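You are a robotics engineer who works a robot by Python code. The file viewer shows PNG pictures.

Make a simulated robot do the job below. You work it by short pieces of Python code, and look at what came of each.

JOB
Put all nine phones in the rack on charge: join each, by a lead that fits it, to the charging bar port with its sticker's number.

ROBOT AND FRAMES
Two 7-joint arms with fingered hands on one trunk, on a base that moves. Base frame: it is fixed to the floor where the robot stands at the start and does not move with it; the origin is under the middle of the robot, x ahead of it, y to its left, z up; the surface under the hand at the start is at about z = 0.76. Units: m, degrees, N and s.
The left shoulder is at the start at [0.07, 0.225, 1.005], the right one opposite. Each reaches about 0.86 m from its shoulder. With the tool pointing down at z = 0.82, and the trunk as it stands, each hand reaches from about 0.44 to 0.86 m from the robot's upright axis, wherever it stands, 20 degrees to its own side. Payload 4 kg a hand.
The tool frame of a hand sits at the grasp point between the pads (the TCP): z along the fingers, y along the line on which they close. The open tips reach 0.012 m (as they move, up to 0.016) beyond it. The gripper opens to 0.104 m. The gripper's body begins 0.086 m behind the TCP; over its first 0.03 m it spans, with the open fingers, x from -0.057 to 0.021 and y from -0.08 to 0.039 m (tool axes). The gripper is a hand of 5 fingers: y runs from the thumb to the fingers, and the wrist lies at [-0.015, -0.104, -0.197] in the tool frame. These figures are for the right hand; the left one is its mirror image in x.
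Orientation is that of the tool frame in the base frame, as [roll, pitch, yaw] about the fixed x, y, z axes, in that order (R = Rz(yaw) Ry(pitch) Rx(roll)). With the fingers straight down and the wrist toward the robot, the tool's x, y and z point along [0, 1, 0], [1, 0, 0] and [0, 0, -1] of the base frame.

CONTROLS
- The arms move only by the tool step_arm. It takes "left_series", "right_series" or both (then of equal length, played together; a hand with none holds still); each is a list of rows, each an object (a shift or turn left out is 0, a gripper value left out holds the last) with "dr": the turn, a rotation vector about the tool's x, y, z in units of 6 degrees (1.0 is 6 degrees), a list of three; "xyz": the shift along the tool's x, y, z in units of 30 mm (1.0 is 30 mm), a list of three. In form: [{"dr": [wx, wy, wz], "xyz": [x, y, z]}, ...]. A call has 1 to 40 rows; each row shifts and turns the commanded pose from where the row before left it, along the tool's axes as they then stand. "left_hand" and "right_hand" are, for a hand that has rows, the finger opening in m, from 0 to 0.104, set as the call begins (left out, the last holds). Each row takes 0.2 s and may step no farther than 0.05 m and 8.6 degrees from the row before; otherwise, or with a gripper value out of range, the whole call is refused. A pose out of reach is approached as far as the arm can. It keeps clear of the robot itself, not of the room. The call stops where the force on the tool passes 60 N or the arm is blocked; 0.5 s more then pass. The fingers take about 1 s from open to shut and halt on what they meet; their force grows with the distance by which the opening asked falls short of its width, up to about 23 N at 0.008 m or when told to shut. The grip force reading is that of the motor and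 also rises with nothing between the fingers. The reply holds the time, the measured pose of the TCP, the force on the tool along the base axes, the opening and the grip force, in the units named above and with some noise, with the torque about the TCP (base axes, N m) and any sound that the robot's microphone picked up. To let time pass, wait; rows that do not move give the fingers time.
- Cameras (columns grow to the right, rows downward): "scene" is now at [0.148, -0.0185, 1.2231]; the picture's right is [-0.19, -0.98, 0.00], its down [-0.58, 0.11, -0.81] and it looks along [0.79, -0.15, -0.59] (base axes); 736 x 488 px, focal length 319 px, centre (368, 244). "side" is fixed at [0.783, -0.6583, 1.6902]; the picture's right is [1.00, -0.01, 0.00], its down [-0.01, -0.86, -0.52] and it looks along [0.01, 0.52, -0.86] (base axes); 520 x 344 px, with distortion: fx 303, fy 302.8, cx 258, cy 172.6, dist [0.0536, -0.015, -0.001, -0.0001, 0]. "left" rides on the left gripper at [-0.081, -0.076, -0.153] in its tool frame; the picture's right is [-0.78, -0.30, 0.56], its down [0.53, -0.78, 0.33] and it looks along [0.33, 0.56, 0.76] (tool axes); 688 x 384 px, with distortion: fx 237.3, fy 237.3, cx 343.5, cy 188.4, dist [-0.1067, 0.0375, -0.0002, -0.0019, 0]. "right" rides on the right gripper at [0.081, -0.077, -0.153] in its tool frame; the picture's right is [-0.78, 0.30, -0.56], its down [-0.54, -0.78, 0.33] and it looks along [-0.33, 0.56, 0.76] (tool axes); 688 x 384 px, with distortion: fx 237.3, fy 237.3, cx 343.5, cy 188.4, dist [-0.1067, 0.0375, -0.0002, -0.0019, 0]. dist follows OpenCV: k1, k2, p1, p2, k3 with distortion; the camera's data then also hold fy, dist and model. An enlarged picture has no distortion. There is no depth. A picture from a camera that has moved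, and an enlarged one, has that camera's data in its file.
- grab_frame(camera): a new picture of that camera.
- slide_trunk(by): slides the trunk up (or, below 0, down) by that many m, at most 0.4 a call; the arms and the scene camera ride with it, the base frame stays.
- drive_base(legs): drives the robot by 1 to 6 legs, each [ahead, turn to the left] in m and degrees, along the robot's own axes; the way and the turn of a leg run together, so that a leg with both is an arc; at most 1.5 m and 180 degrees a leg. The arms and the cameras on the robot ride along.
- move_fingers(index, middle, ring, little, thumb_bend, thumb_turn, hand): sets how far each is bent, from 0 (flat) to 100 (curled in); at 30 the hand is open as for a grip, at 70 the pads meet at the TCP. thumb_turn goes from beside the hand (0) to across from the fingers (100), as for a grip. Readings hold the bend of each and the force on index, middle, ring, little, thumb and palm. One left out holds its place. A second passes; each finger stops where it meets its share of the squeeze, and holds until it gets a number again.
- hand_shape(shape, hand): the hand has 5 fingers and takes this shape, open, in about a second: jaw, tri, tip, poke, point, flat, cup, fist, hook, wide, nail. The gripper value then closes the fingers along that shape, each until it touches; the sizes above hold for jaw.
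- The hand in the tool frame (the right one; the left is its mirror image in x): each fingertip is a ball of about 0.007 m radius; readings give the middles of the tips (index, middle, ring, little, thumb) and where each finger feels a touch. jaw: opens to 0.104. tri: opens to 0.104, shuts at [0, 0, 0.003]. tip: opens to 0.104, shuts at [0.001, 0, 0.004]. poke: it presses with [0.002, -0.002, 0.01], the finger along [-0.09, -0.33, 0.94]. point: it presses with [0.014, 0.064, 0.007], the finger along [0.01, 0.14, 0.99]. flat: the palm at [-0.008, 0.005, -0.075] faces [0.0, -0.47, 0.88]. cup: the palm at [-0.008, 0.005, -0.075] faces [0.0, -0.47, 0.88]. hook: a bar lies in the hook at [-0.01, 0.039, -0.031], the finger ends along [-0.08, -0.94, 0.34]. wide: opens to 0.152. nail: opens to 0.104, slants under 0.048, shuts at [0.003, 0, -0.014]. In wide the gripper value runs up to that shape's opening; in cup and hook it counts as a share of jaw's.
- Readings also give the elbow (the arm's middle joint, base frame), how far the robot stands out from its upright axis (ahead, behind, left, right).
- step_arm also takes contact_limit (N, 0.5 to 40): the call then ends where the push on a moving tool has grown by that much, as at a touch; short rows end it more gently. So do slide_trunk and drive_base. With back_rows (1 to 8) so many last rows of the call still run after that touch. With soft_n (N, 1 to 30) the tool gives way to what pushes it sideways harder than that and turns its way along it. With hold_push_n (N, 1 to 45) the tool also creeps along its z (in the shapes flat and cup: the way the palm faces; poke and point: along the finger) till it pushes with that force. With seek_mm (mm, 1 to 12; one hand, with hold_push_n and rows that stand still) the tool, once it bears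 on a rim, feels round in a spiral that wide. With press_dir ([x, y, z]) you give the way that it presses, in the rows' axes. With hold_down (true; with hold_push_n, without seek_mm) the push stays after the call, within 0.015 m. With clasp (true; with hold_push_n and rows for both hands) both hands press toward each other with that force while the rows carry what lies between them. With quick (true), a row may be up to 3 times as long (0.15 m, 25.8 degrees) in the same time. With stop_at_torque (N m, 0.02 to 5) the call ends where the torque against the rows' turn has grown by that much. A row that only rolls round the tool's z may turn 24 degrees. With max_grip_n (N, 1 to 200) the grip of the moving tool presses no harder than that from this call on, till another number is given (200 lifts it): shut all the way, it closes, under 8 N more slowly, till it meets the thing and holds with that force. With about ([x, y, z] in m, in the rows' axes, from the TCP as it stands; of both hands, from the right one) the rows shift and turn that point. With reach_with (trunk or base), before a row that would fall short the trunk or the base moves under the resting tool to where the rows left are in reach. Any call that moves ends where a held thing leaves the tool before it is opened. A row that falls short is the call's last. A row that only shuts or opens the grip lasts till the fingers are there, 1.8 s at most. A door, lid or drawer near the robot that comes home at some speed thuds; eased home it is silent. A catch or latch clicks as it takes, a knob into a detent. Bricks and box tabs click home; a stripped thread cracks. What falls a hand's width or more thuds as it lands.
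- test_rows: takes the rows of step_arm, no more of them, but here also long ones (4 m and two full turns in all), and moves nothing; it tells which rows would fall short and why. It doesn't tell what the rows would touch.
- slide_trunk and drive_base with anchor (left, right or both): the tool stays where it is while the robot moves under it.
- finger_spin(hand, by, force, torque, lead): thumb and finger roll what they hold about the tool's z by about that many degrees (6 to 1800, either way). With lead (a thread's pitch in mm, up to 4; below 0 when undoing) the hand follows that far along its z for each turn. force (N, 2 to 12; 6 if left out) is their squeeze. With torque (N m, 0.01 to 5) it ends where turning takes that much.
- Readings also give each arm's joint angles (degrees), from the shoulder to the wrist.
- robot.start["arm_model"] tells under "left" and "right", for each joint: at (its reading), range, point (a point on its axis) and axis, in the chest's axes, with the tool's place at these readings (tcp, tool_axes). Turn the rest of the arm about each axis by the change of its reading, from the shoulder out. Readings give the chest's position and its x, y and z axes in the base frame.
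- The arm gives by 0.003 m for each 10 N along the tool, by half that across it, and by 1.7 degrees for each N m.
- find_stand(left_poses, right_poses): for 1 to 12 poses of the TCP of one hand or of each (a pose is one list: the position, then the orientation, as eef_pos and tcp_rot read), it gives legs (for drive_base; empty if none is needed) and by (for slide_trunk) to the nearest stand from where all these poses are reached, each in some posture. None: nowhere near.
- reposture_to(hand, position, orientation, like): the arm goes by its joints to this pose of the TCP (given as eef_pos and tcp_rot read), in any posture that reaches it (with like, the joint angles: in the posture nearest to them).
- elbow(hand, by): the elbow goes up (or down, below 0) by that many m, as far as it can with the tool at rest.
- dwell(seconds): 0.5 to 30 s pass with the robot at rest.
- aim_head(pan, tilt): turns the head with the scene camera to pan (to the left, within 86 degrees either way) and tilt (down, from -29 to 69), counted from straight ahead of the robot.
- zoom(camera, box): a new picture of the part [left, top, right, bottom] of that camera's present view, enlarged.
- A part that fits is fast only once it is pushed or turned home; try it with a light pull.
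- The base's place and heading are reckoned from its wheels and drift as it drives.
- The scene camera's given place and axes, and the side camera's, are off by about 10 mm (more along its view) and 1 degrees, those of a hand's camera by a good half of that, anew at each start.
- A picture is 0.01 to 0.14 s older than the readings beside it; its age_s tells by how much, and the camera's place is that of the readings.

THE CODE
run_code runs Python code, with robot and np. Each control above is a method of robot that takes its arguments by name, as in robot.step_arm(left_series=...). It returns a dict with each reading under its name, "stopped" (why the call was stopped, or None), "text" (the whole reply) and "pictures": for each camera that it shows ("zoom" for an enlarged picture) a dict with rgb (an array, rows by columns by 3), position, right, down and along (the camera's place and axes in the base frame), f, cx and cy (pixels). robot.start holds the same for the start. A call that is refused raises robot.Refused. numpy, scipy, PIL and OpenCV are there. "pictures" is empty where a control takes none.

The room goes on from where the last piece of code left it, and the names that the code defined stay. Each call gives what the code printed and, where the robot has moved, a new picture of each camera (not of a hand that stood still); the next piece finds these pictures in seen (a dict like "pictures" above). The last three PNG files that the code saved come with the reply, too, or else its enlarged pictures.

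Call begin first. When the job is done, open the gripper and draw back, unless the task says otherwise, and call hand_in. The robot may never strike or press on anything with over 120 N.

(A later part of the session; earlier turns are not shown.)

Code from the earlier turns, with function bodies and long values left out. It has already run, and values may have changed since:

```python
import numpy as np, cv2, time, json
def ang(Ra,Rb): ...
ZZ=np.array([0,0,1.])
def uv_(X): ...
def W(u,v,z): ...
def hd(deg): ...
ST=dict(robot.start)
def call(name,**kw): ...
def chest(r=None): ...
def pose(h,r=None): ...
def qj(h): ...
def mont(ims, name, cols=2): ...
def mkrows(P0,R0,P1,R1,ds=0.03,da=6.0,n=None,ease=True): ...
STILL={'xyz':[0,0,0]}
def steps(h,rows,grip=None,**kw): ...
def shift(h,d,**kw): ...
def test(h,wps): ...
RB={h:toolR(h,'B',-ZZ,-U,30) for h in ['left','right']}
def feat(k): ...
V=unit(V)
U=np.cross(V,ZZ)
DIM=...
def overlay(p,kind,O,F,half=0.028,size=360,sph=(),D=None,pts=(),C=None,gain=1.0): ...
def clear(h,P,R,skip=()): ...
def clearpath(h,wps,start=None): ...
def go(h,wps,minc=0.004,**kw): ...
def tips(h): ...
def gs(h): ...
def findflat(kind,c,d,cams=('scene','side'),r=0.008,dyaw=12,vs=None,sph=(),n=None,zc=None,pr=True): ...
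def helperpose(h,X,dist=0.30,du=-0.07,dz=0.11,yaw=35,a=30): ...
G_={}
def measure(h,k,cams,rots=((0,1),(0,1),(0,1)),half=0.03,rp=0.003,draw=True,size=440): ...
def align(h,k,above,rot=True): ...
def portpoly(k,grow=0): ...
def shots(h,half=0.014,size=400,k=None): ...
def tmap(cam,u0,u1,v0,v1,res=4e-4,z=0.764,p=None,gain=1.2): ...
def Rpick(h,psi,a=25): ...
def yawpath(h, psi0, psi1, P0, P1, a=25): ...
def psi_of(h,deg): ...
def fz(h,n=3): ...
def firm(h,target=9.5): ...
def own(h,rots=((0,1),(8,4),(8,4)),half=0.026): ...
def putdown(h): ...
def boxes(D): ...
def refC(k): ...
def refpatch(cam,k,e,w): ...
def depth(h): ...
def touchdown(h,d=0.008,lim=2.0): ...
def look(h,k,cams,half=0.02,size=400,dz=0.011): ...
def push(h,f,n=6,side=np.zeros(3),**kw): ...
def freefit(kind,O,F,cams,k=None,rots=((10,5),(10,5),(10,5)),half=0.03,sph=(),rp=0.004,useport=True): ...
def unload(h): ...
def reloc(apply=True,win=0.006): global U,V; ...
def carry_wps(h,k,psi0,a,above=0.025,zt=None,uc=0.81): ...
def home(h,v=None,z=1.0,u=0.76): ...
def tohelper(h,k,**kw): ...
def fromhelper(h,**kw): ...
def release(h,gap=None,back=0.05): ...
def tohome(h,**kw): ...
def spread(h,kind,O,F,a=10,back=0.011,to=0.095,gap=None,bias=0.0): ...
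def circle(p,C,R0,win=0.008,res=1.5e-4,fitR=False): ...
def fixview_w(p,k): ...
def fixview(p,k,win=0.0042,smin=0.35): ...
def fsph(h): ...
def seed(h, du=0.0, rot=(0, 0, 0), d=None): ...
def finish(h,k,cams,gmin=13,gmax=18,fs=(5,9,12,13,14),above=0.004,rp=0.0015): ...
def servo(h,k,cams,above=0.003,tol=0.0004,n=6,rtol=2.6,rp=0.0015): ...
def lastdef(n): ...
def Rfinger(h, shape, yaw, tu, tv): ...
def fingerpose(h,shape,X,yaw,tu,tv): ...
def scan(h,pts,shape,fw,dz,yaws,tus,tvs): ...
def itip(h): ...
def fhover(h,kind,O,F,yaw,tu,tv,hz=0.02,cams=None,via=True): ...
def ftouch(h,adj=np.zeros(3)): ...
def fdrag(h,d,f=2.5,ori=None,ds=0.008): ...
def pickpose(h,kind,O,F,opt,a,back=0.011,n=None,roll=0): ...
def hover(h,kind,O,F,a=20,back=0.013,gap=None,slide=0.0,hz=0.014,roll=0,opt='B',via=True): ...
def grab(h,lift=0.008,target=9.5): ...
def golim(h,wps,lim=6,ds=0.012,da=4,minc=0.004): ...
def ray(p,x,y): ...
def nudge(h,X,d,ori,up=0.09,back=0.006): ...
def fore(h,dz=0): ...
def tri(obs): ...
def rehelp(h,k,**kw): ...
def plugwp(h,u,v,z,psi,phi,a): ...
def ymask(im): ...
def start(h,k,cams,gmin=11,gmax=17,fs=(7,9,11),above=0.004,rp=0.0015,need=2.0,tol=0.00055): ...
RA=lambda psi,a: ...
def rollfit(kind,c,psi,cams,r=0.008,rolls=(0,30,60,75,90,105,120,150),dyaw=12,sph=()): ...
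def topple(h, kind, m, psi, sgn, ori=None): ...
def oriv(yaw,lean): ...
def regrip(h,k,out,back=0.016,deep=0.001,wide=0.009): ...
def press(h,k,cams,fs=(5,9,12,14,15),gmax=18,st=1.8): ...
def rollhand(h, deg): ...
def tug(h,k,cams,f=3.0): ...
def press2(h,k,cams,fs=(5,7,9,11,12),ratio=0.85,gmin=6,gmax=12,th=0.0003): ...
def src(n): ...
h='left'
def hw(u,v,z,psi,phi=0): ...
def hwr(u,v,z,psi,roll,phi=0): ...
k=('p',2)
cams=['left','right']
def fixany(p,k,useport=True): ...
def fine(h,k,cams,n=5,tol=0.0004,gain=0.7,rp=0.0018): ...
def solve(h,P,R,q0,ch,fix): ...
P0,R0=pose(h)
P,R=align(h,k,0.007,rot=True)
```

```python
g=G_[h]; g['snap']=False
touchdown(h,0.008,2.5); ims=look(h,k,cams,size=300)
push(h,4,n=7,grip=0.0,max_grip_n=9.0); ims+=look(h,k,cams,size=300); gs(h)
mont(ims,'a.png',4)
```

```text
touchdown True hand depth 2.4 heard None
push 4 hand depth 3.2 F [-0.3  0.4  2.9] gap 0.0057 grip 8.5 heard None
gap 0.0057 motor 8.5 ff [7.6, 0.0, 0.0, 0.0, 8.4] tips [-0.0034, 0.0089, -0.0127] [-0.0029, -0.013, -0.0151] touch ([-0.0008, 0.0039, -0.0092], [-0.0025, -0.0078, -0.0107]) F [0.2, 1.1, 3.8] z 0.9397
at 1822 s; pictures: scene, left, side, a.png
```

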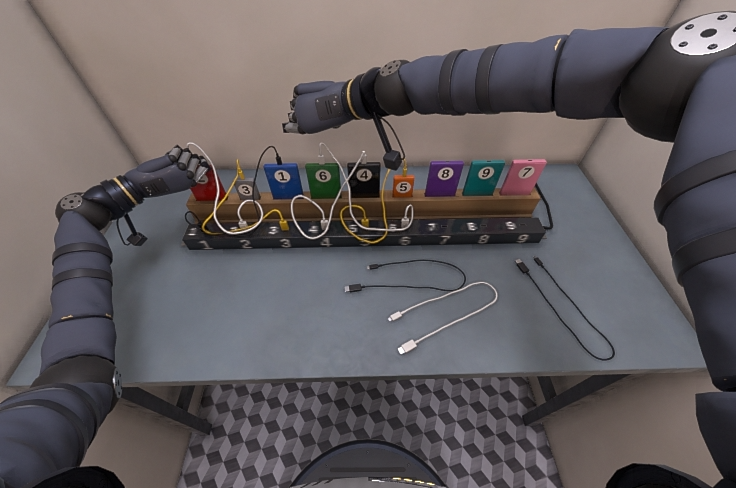

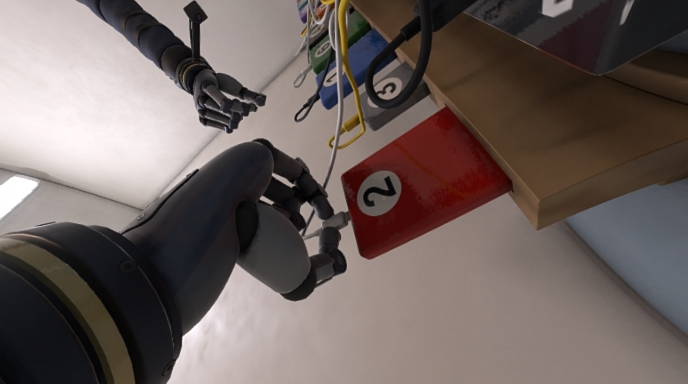

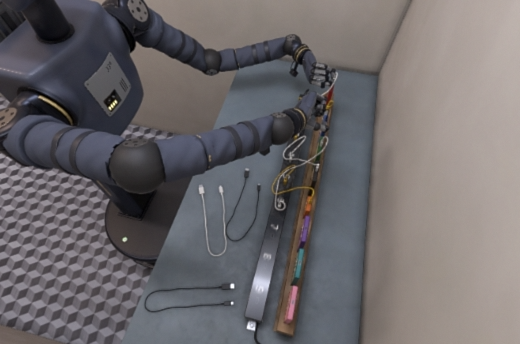

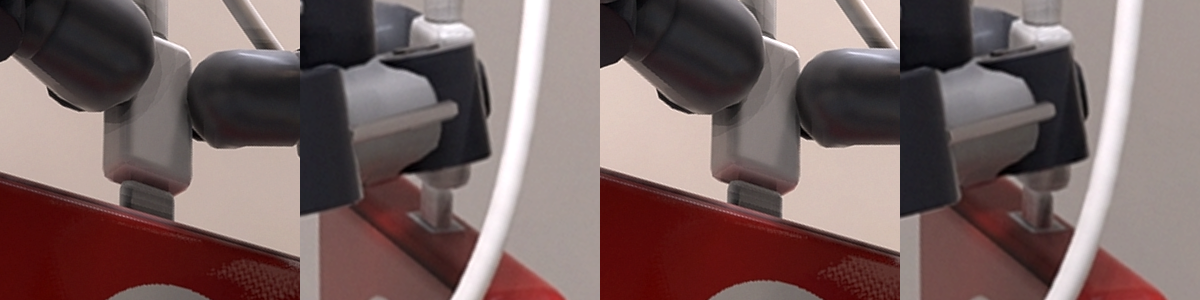

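```python
ims=press2(h,k,cams,fs=(6,7.5),gmin=11,gmax=12); ims+=look(h,k,['right'],size=300); gs(h)
mont(ims,'a.png',4)
```

```text
push 6 hand depth 3.3 F [-0.7 -0.1  4.8] gap 0.0054 grip 11.4 heard None
   index x 3.9 thumb x 0.9
push 7.5 hand depth 7.2 F [-1.3  0.1  5.9] gap 0.005 grip 11.0 heard None
   index x 3.9 thumb x 2.1
gap 0.005 motor 11.0 ff [10.4, 0.0, 0.0, 0.0, 10.3] tips [-0.0039, 0.009, -0.013] [-0.0021, -0.0123, -0.0146] touch ([-0.0012, 0.004, -0.0082], [0.0, -0.0079, -0.0085]) F [-0.7, 1.1, 5.0] z 0.9357
at 1826 s; pictures: scene, left, side, a.png
```

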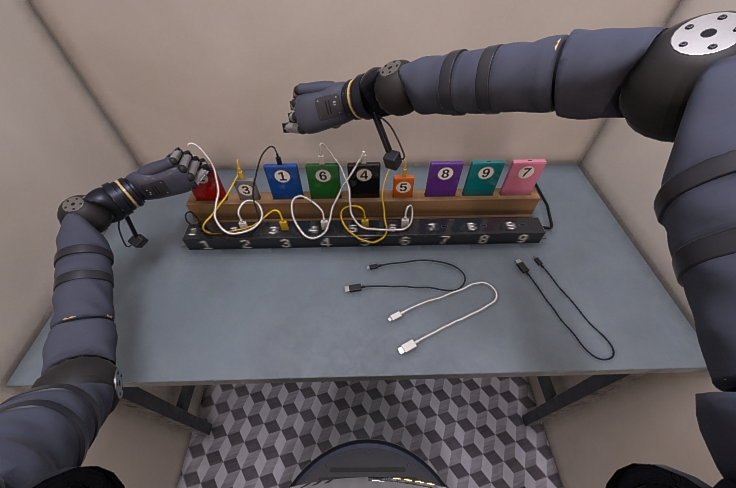

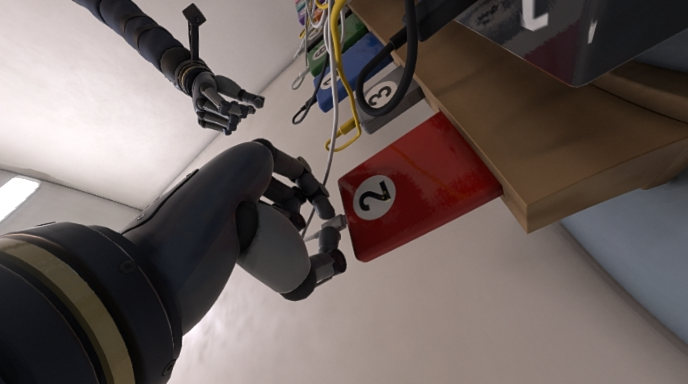

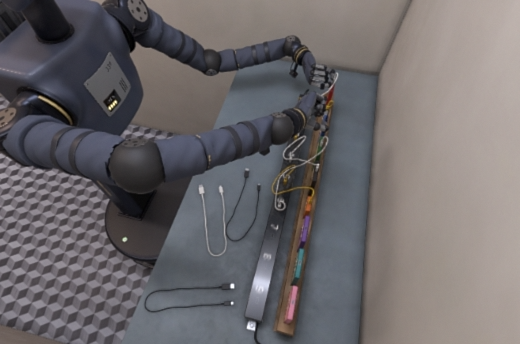

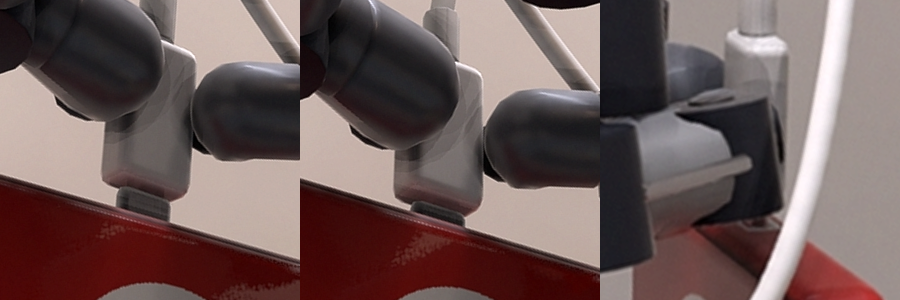

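```python
unload(h); steps(h,[STILL]*4,grip=DIM['C']['W']+0.008); ims=look(h,k,cams,size=300)
shift(h,ZZ*0.004); rollhand(h,6)
ims+=regrip(h,k,0.0032,back=0.016,deep=0.0005,wide=0.008); ims+=look(h,k,['right'],size=300); print(np.round(qj(h),1))
mont(ims,'a.png',3)
```

```text
unloaded [-0.8  0.5  1.4]
thumb-index dz mm -4.6
unloaded [ 0.  -0.1 -0.5]
regrip ('stk', 1.0, [-0.4, 0.1, 1.0]) [ 7.1  2.3 -1.7]
regrip ('stk', 1.0, [0.5, 0.5, -0.4]) [-0.7 -1.3  2.7]
gap 0.0074 motor 6.1 ff [5.1, 0.0, 0.1, 0.1, 4.7] tips [-0.0039, 0.0103, -0.0131] [-0.0028, -0.013, -0.0148] touch ([-0.0031, 0.0049, -0.0135], [-0.0032, -0.0068, -0.0153]) F [-0.8, 0.4, 1.2] z 0.9394
[  31.4   25.7   13.7   62.   106.2  -66.2 -165.3]
at 1838 s; pictures: scene, left, side, a.png
```

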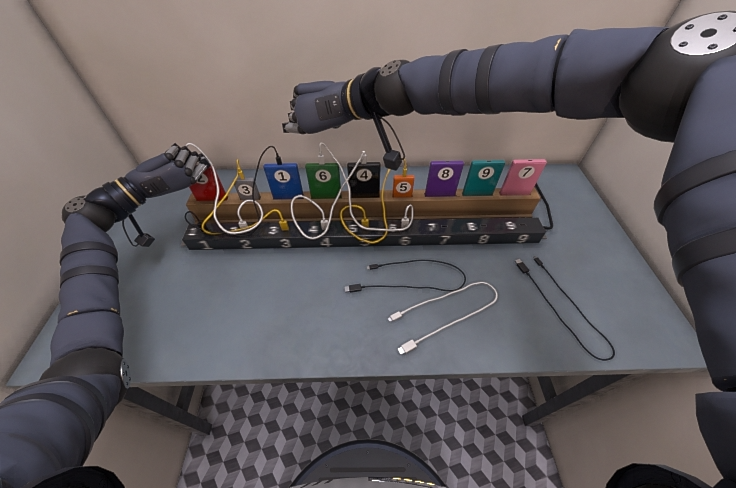

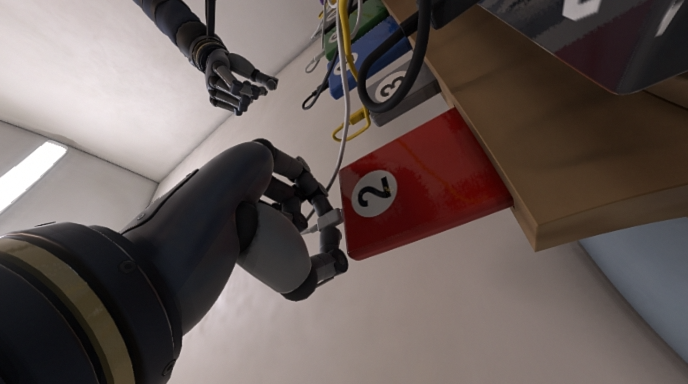

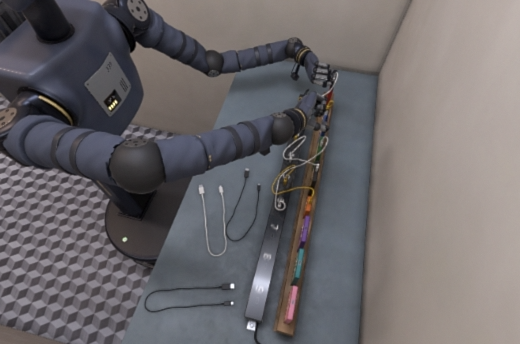

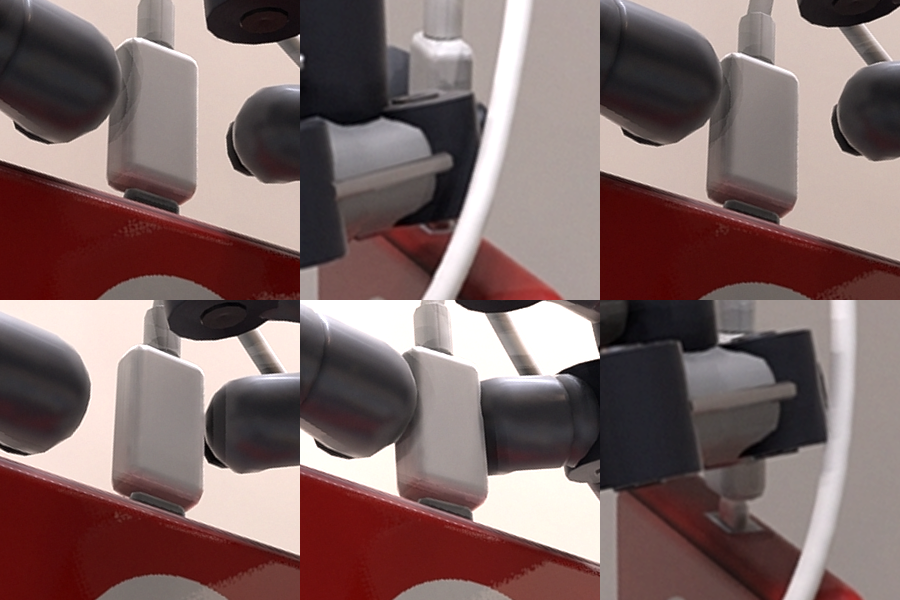

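```python
ims=press2(h,k,cams,fs=(6,8.5,10.5,12,13),ratio=0.95,gmin=8,gmax=13); ims+=look(h,k,['right'],size=300); gs(h); print(g['snap'])
mont(ims,'a.png',3)
```

```text
push 6 hand depth 4.9 F [ 0.2 -0.3  4.5] gap 0.0064 grip 8.1 heard None
   index x 4.2 thumb x 2.3
push 8.5 hand depth 6.6 F [ 0.7 -0.3  7.5] gap 0.0063 grip 8.3 heard None
   index x 4.2 thumb x 2.3
push 10.5 hand depth 10.5 F [ 0.5 -0.6  8.3] gap 0.0054 grip 10.2 heard snap
   index x 4.2 thumb x 0.3
gap 0.0054 motor 10.2 ff [9.4, 0.0, 0.1, 0.1, 8.4] tips [-0.0042, 0.0103, -0.013] [-0.0003, -0.0115, -0.0161] touch ([-0.0026, 0.0055, -0.0132], [-0.0008, -0.0053, -0.0152]) F [0.6, -0.7, 8.8] z 0.9322
True
at 1844 s; pictures: scene, left, side, a.png
```

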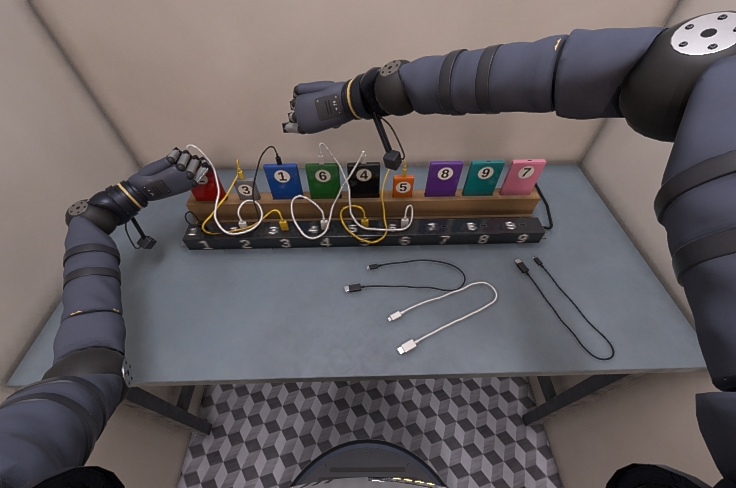

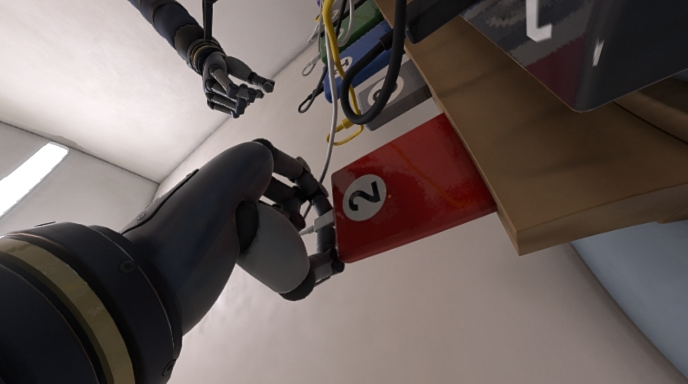

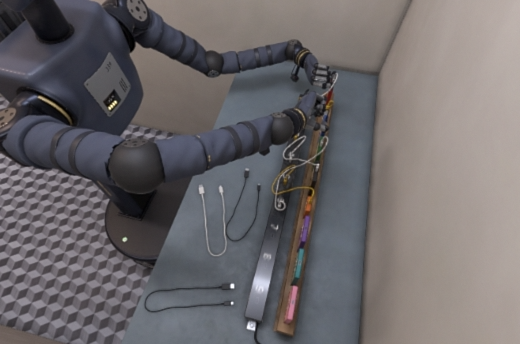

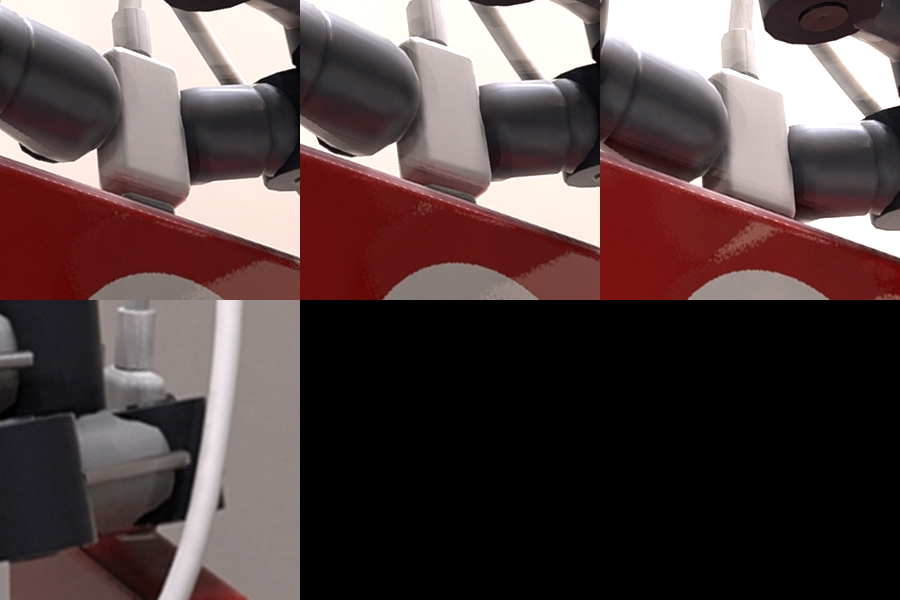

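```python
push(h,11.5,n=5,grip=0.0,max_grip_n=11.0); ims=look(h,k,['left'],size=300)
unload(h); steps(h,[STILL]*4,grip=DIM['C']['W']+0.012); shift(h,ZZ*0.004); shift(h,-U*0.025+ZZ*0.01,ds=0.006); print(fz(h,2))
ims+=look(h,k,cams,size=300)
shift(h,-U*0.035+ZZ*0.02,ds=0.01); shift(h,-U*0.03+ZZ*0.04,ds=0.015); print(fz(h,2),uv_(ST['left_elbow']))
ims+=look(h,k,cams+['scene'],size=300)
mont(ims,'a.png',3)
```

```text
push 11.5 hand depth 11.1 F [ 0.4 -0.6  9.8] gap 0.0054 grip 11.4 heard None
unloaded [ 0.1 -0.1  2.9]
[-0.2041  0.2374  0.41  ]
[-0.1085 -0.4295  0.18  ] [0.4478 0.4511 0.8771]
at 1857 s; pictures: scene, left, side, a.png
```

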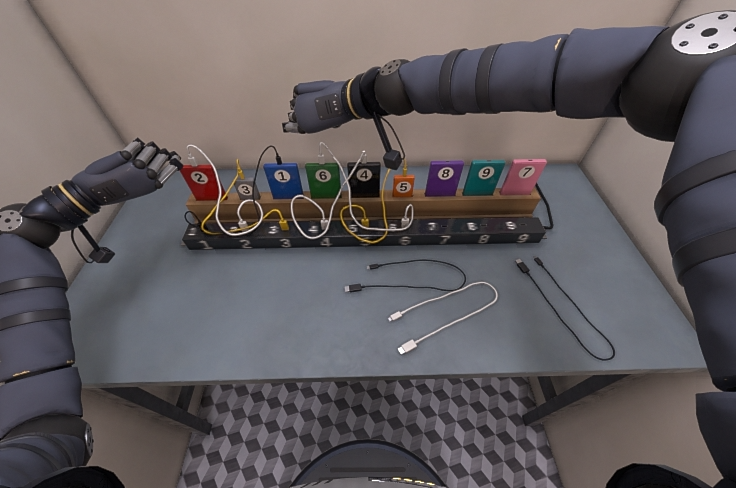

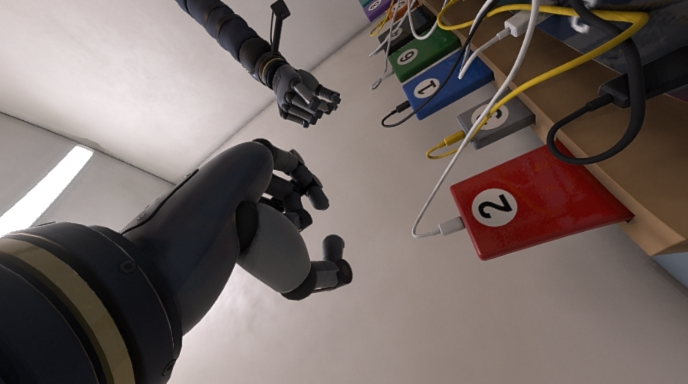

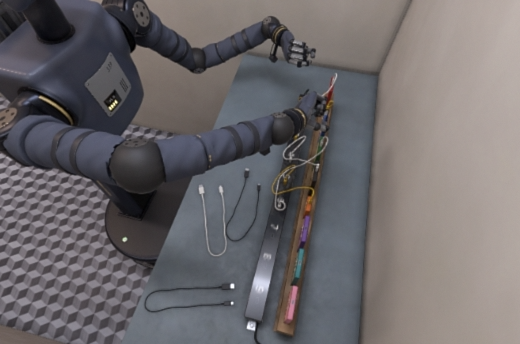

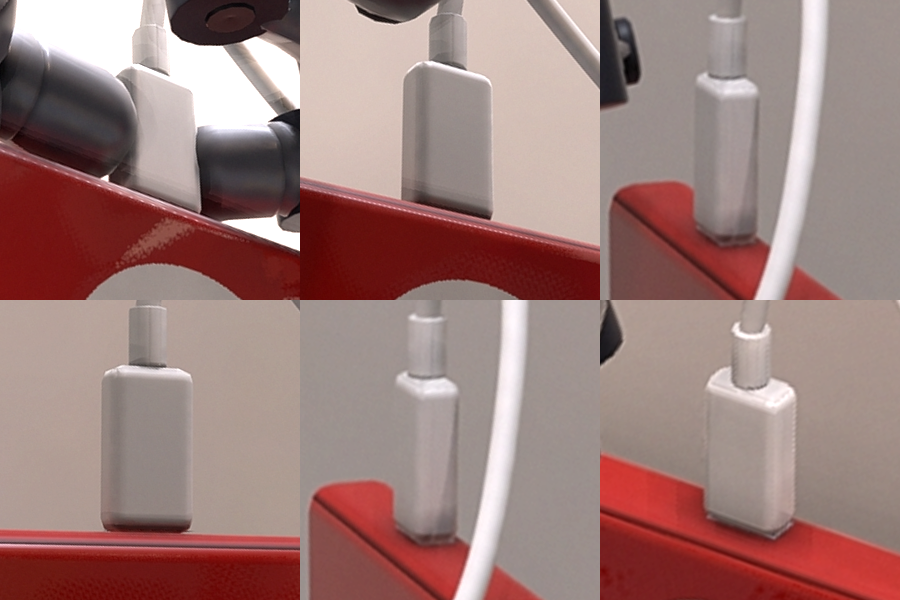

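```python
call('slide_trunk',by=0.06); print(chest()[0])
tohome('left',v=0.30,z=1.02); print(uv_(ST['left_elbow']),np.round(qj('left')))
fromhelper('right',v=-0.22,z=1.02); print(uv_(ST['right_elbow']),np.round(qj('right')))
mont([tmap('scene',0.56,1.0,-0.48,0.2,res=0.0007)],'a.png',1)
```

```text
[ 0.2832 -0.0151  1.2065]
[0.4792 0.5261 1.0335] [ 30.  50. -14. 129.  52. -95.  45.]
[ 0.4382 -0.4849  1.2501] [ 120.   74. -122.  126.   67.  -53.   63.]
at 1871 s; pictures: scene, right, left, side, a.png
```

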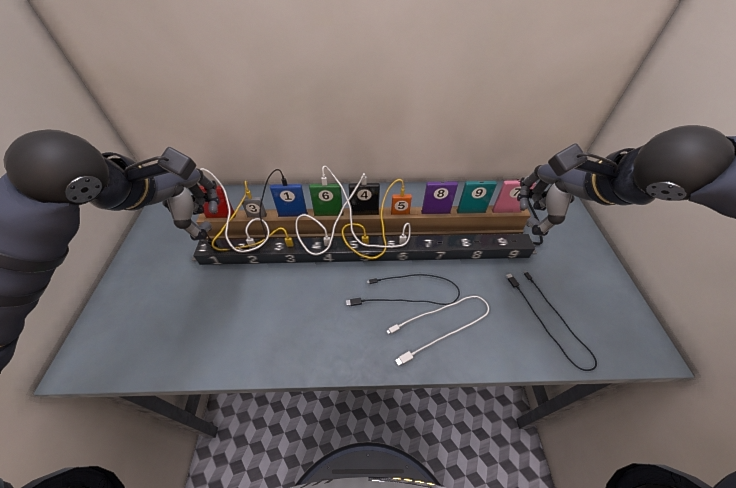

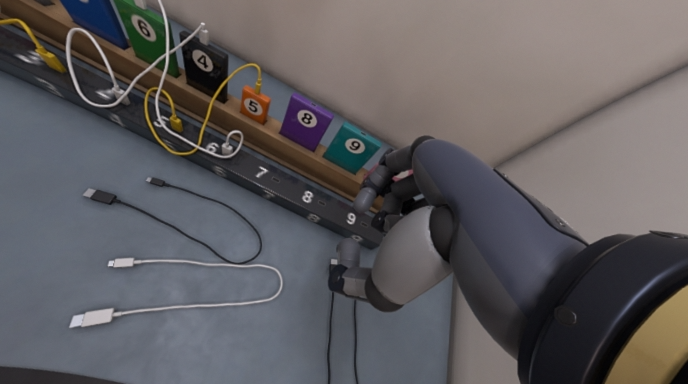

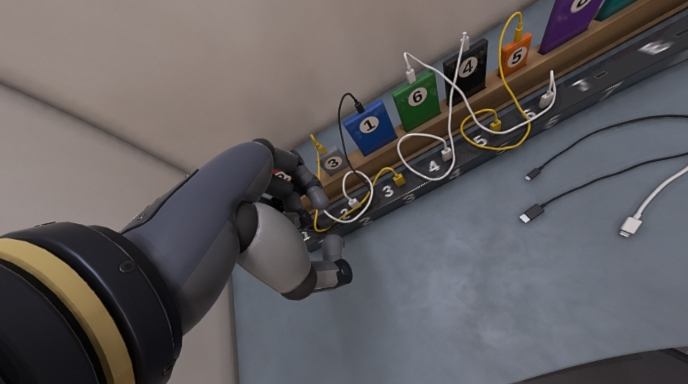

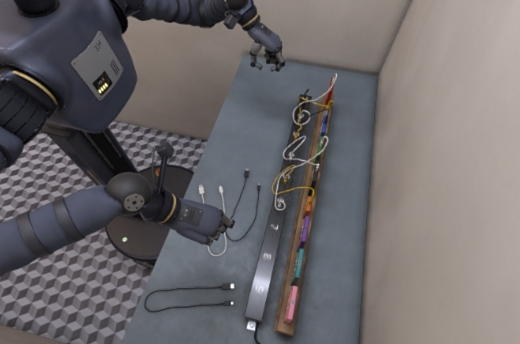

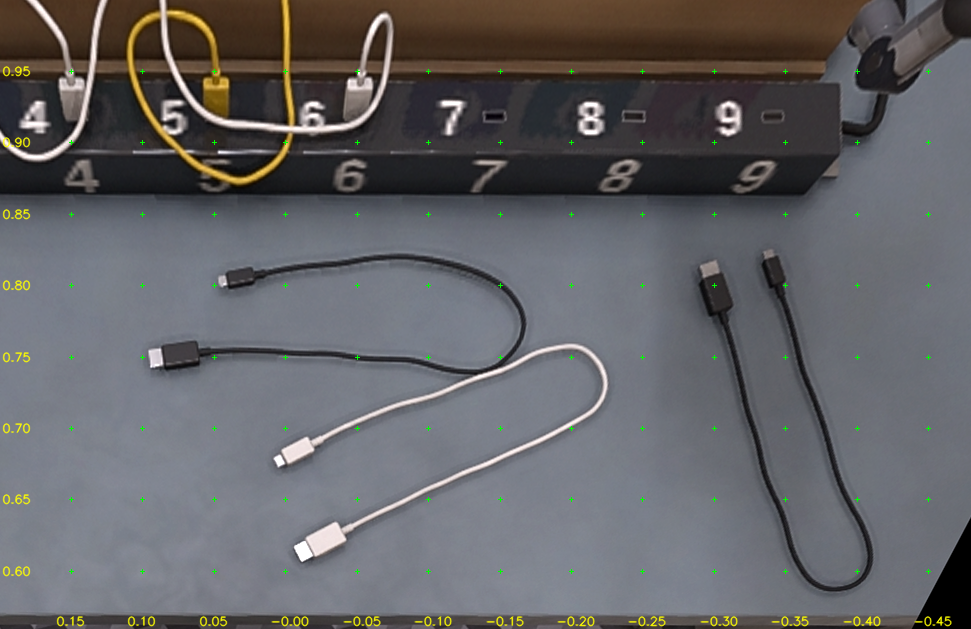

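```python
h='right'; k=('b',7)
O,F,vs=findflat('A',W(0.752,0.073,0),hd(93),cams=('scene','side'),r=0.006,dyaw=8)
ims=[overlay(p,'A',O,F,0.035,400) for p in vs]
P,R=pickpose(h,'A',O,F,'B',22,0.0165)
go(h,[(W(0.74,-0.05,0.97),Rpick(h,92,15))])
ims+=hover(h,'A',O,F,a=22,back=0.0165); print(np.round(qj(h)),uv_(ST['right_elbow']))
mont(ims,'a.png',3)
```

```text
A score 0.61 mid [0.7515 0.0733 0.7629] hd 98.1 [(233, 0.7), (228, 0.7)]
A score 0.6 mid [0.7493 0.0729 0.7635] hd 97.3 [(165, 0.98)]
[  71.   25. -116.  102.   14.  -44.  117.] [ 0.6313 -0.2969  1.097 ]
at 1876 s; pictures: scene, right, side, a.png
```

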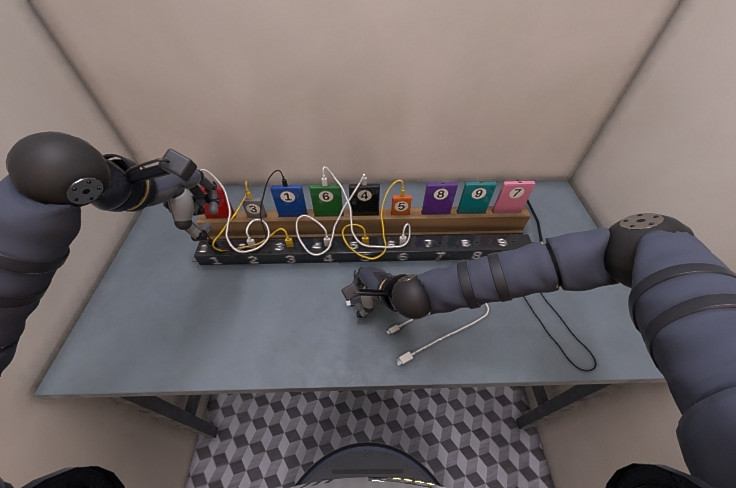

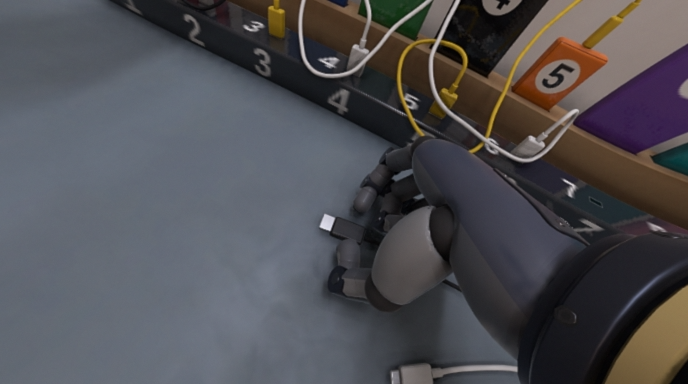

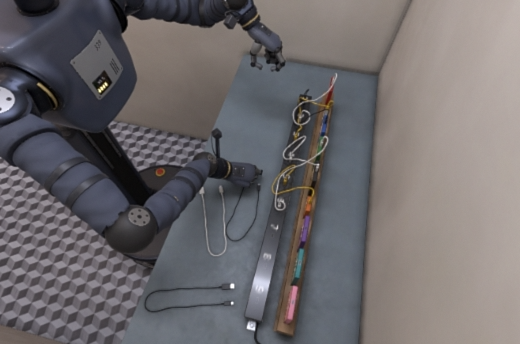

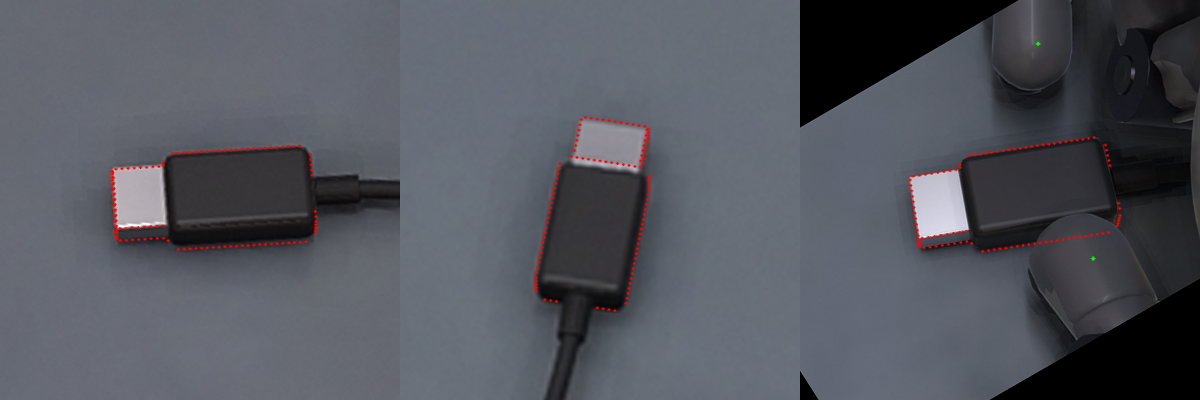

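```python
ims=grab(h); g=G_[h]; C=feat(k)[0]; c=uv_(C); print(c)
wps=carry_wps(h,k,97,22,above=0.026,zt=0.89,uc=0.79)
print([np.round(uv_(p),3) for p,_ in wps]); print(test(h,wps),clearpath(h,wps))
Ph,Rh=helperpose('left',C,du=-0.03,dz=0.20,dist=0.38,yaw=30); print(uv_(Ph),clear('left',Ph,Rh))
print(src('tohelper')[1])
mont(ims,'a.png',3)
```

```text
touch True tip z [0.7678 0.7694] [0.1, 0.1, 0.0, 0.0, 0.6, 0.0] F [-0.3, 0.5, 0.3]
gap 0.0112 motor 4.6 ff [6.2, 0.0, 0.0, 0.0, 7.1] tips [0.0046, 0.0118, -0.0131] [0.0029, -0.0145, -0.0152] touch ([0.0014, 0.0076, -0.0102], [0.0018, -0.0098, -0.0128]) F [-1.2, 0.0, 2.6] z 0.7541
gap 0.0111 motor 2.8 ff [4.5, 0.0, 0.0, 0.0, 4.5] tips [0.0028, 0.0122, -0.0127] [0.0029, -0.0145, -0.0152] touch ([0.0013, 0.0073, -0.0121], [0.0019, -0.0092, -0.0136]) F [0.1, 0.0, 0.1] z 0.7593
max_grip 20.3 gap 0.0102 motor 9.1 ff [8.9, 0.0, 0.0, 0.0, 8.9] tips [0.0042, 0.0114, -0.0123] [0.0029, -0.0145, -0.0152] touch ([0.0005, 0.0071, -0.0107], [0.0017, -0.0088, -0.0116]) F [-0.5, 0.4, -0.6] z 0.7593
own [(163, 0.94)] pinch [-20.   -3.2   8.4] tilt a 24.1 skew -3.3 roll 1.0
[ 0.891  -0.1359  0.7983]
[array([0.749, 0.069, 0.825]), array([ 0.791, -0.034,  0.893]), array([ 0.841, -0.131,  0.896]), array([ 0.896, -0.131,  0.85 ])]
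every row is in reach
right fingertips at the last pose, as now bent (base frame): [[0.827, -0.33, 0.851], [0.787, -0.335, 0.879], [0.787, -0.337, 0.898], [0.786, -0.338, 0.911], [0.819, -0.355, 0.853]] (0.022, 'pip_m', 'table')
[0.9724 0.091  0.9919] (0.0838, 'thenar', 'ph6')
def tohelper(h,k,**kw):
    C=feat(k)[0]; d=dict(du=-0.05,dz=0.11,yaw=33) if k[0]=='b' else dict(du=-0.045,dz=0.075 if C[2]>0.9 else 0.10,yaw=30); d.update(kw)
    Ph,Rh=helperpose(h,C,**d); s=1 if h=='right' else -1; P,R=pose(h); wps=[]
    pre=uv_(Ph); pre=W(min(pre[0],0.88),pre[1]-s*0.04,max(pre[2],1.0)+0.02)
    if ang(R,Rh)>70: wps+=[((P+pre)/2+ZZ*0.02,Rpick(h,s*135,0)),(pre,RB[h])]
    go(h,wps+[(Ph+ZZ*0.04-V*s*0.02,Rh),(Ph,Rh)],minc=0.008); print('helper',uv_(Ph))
at 1886 s; pictures: scene, right, side, a.png
```

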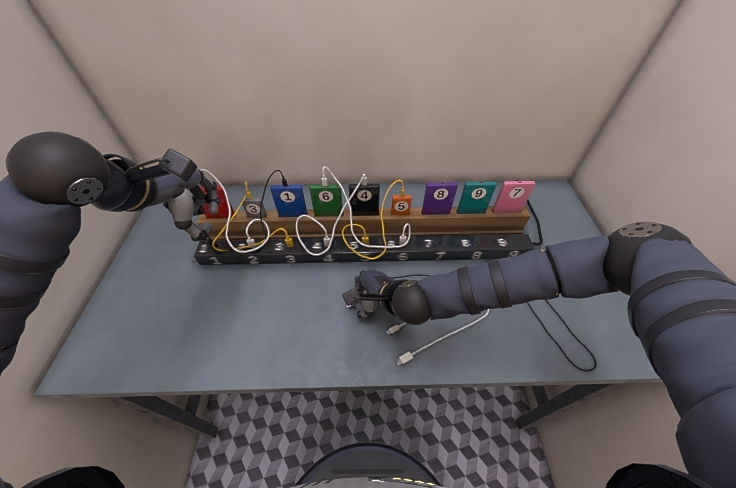

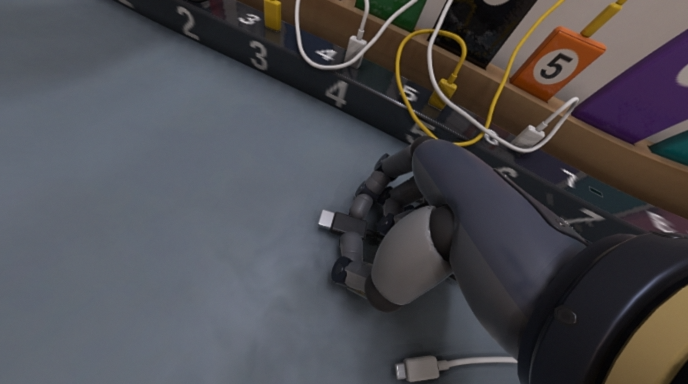

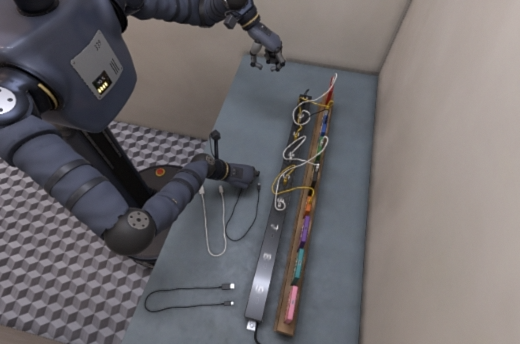

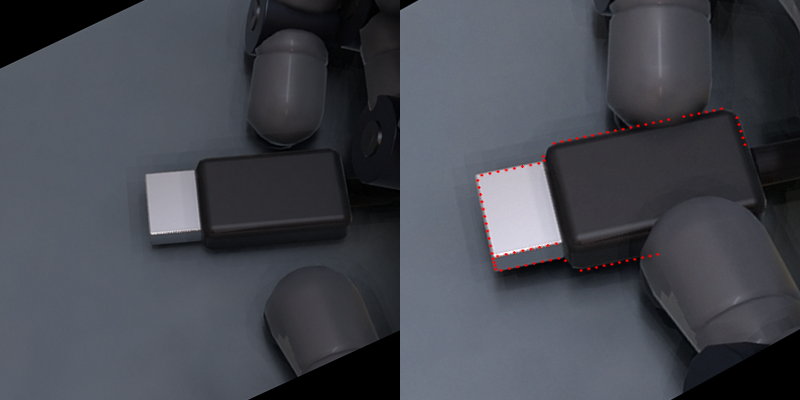

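```python
go(h,wps[:3],ds=0.02); gs(h); print(uv_(ST['right_elbow']),np.round(qj(h)))
Ph,Rh=helperpose('left',C,du=-0.06,dz=0.225,dist=0.42,yaw=38); print(uv_(Ph))
pre=W(0.85,0.24,1.06)
go('left',[(W(0.80,0.28,1.05),Rpick('left',-135,0)),(pre,RB['left']),(Ph+ZZ*0.04+V*0.02,Rh),(Ph,Rh)],minc=0.008); print(uv_(ST['left_elbow']),np.round(qj('left')),np.round([uv_(t) for t in tips('left')],3))
go(h,wps[3:],ds=0.012); gs(h); print(uv_(ST['right_elbow']),np.round(qj(h)))
cams=['right','left']
measure(h,k,cams,rots=((8,8),(8,4),(8,4)),rp=0.004)
mont(G_[h]['ims'],'a.png',3)
```

```text
gap 0.0097 motor 9.8 ff [8.3, 0.0, 0.1, 0.1, 8.4] tips [0.0043, 0.0107, -0.0133] [0.0026, -0.0149, -0.0133] touch ([0.0012, 0.0066, -0.01], [0.0031, -0.0101, -0.0125]) F [0.1, 0.2, -1.3] z 0.8967
[ 0.5095 -0.4498  1.1446] [  71.   60. -109.  111.  -53.  -21.   50.]
[0.9199 0.117  1.0169]
[0.5895 0.4193 1.0283] [  49.   28.  -34.   82.   98.  -68. -123.] [[0.898 0.109 1.024]
 [0.895 0.14  1.049]
 [0.896 0.143 1.067]
 [0.898 0.143 1.08 ]
 [0.921 0.139 1.024]]
gap 0.0097 motor 9.0 ff [10.3, 0.1, 0.0, 0.0, 10.4] tips [0.0034, 0.0118, -0.0125] [0.0033, -0.0147, -0.0146] touch ([0.0012, 0.0071, -0.0102], [0.0007, -0.0084, -0.0112]) F [0.4, 0.8, -0.2] z 0.8505
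[ 0.532  -0.4213  1.1015] [ 61.  52. -99.  94. -74. -16.  69.]
tip-port mm [-2.42  3.73 26.02] rot uvz [-2.3  0.9 15.6] [(204, 0.84), (93, 0.48)] [(0.76, [-1.0, 2.0, -0.8]), (0.7, [-0.1, -0.5, 1.0])] S [[0.0, 0.0], [0.0, -0.0]] pinch [-19.6  -4.3   5.5]
at 1901 s; pictures: scene, right, left, side, a.png
```

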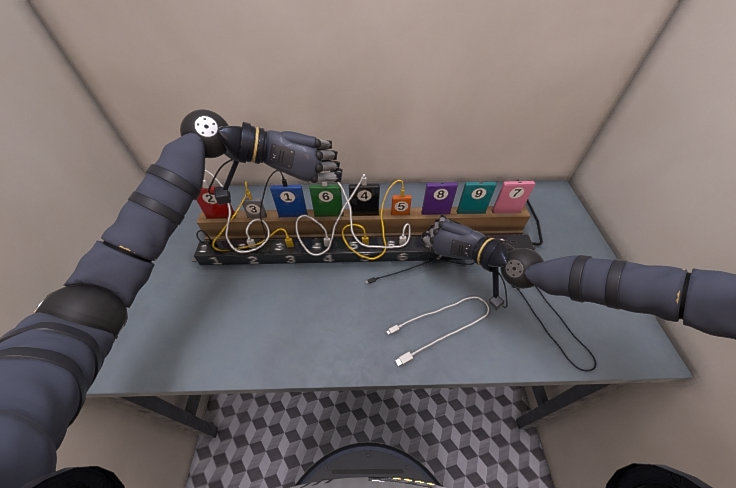

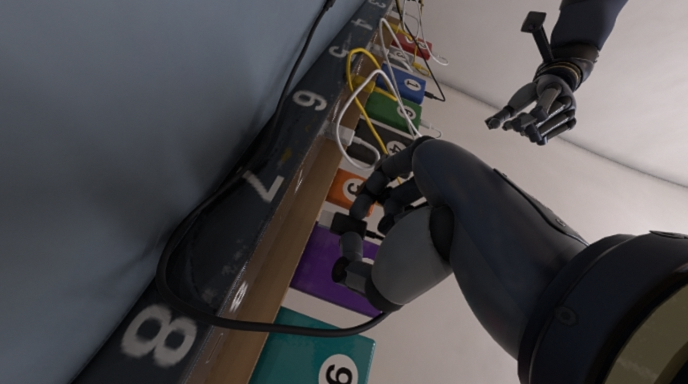

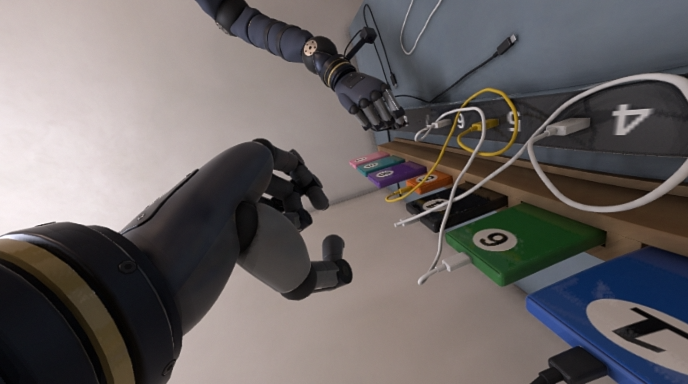

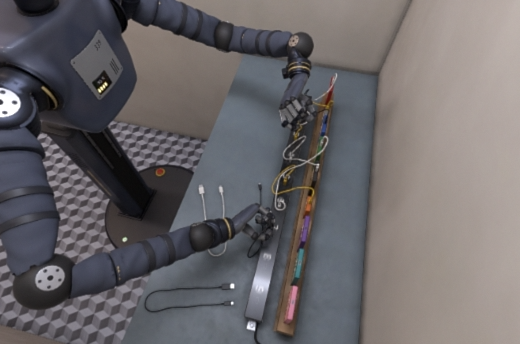

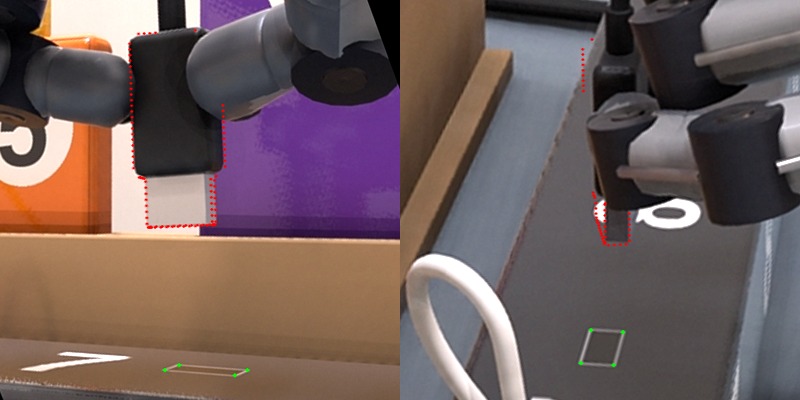

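```python
seed(h,rot=(0,0,-14))
measure(h,k,cams,rots=((0,2),(0,2),(4,2)),rp=0.0012,draw=False)
ims=shots(h,k=k,size=350,half=0.022)
shift(h,W(0.002,-0.003,-0.014),ds=0.006); steps(h,[STILL])
measure(h,k,cams,rots=((0,2),(0,2),(4,2)),rp=0.002,draw=False)
ims+=shots(h,k=k,size=350,half=0.022)
mont(ims,'a.png',4)
```

```text
tip-port mm [-4.2   3.05 26.07] rot uvz [-2.5  3.3 -1.5] [(189, 0.85), (87, 0.75)] [(0.78, [-1.0, 2.0, -0.8]), (0.7, [-0.1, -0.5, 1.0])] S [[0.0, 0.0], [0.0, 0.0]] pinch [-19.4  -3.2   6.1]
tip-port mm [-2.65 -0.03 12.72] rot uvz [-2.  -0.5 -2.6] [(161, 0.8), (65, 0.85)] [(0.67, [-0.7, 1.2, -0.7]), (0.71, [-0.2, -0.5, 1.0])] S [[-0.0, -0.0], [-0.0, 0.0]] pinch [-18.9  -3.4   4.3]
at 1902 s; pictures: scene, right, side, a.png
```

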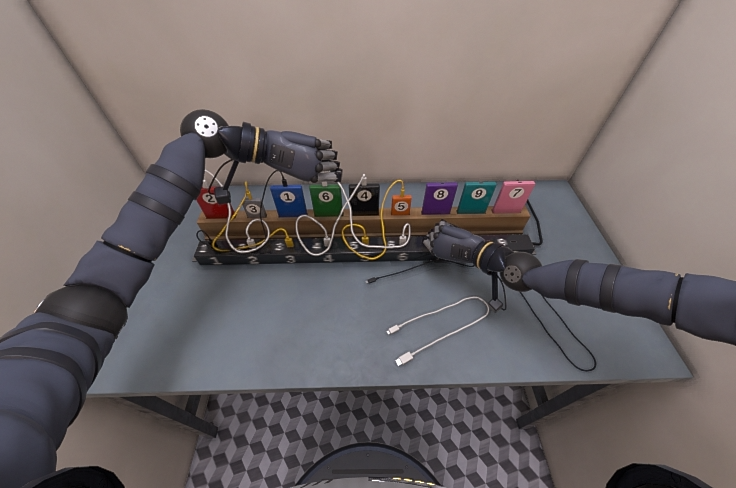

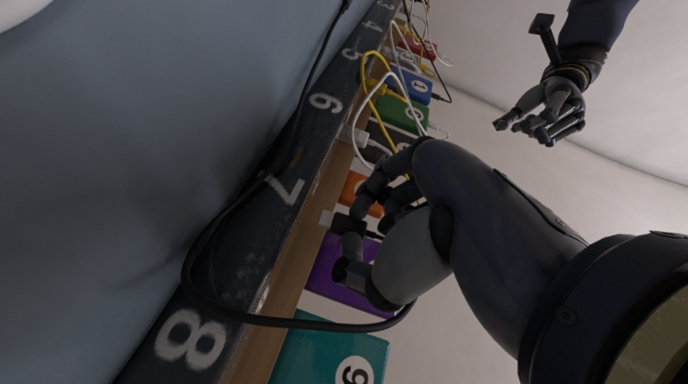

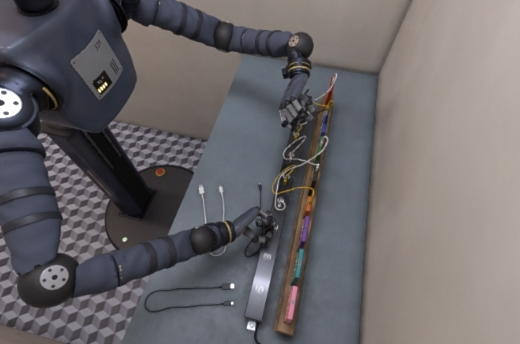

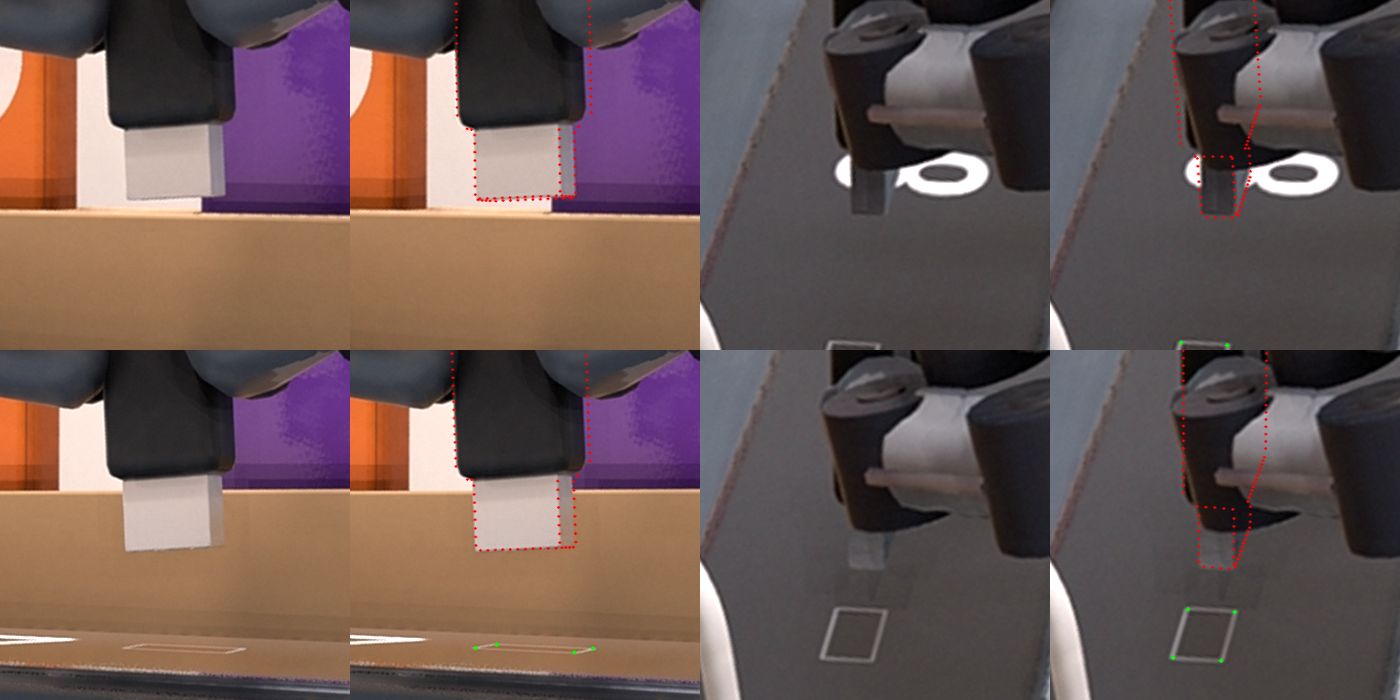

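```python
e,w=servo(h,k,cams,0.004,rp=0.0012,tol=0.0005,rtol=3.0)
mont(shots(h,k=k,size=350,half=0.018),'a.png',4); print(np.round(qj(h)),clear(h,*pose(h)))
```

```text
tip-port mm [-0.14 -0.2   4.21] rot uvz [-0.8  0.8 -2. ] [(192, 0.74), (89, 0.57)] [('ref', 0.8, [-0.4, 0.6, -0.8]), (0.6, [-0.1, -0.5, 0.9])] S [[-0.0, -0.0], [-0.0, 0.0]] pinch [-18.8  -2.9   4.9]
[  61.   50. -103.   87. -101.  -18.   98.] (0.0241, 'cam', 'table')
at 1903 s; pictures: scene, right, side, a.png
```

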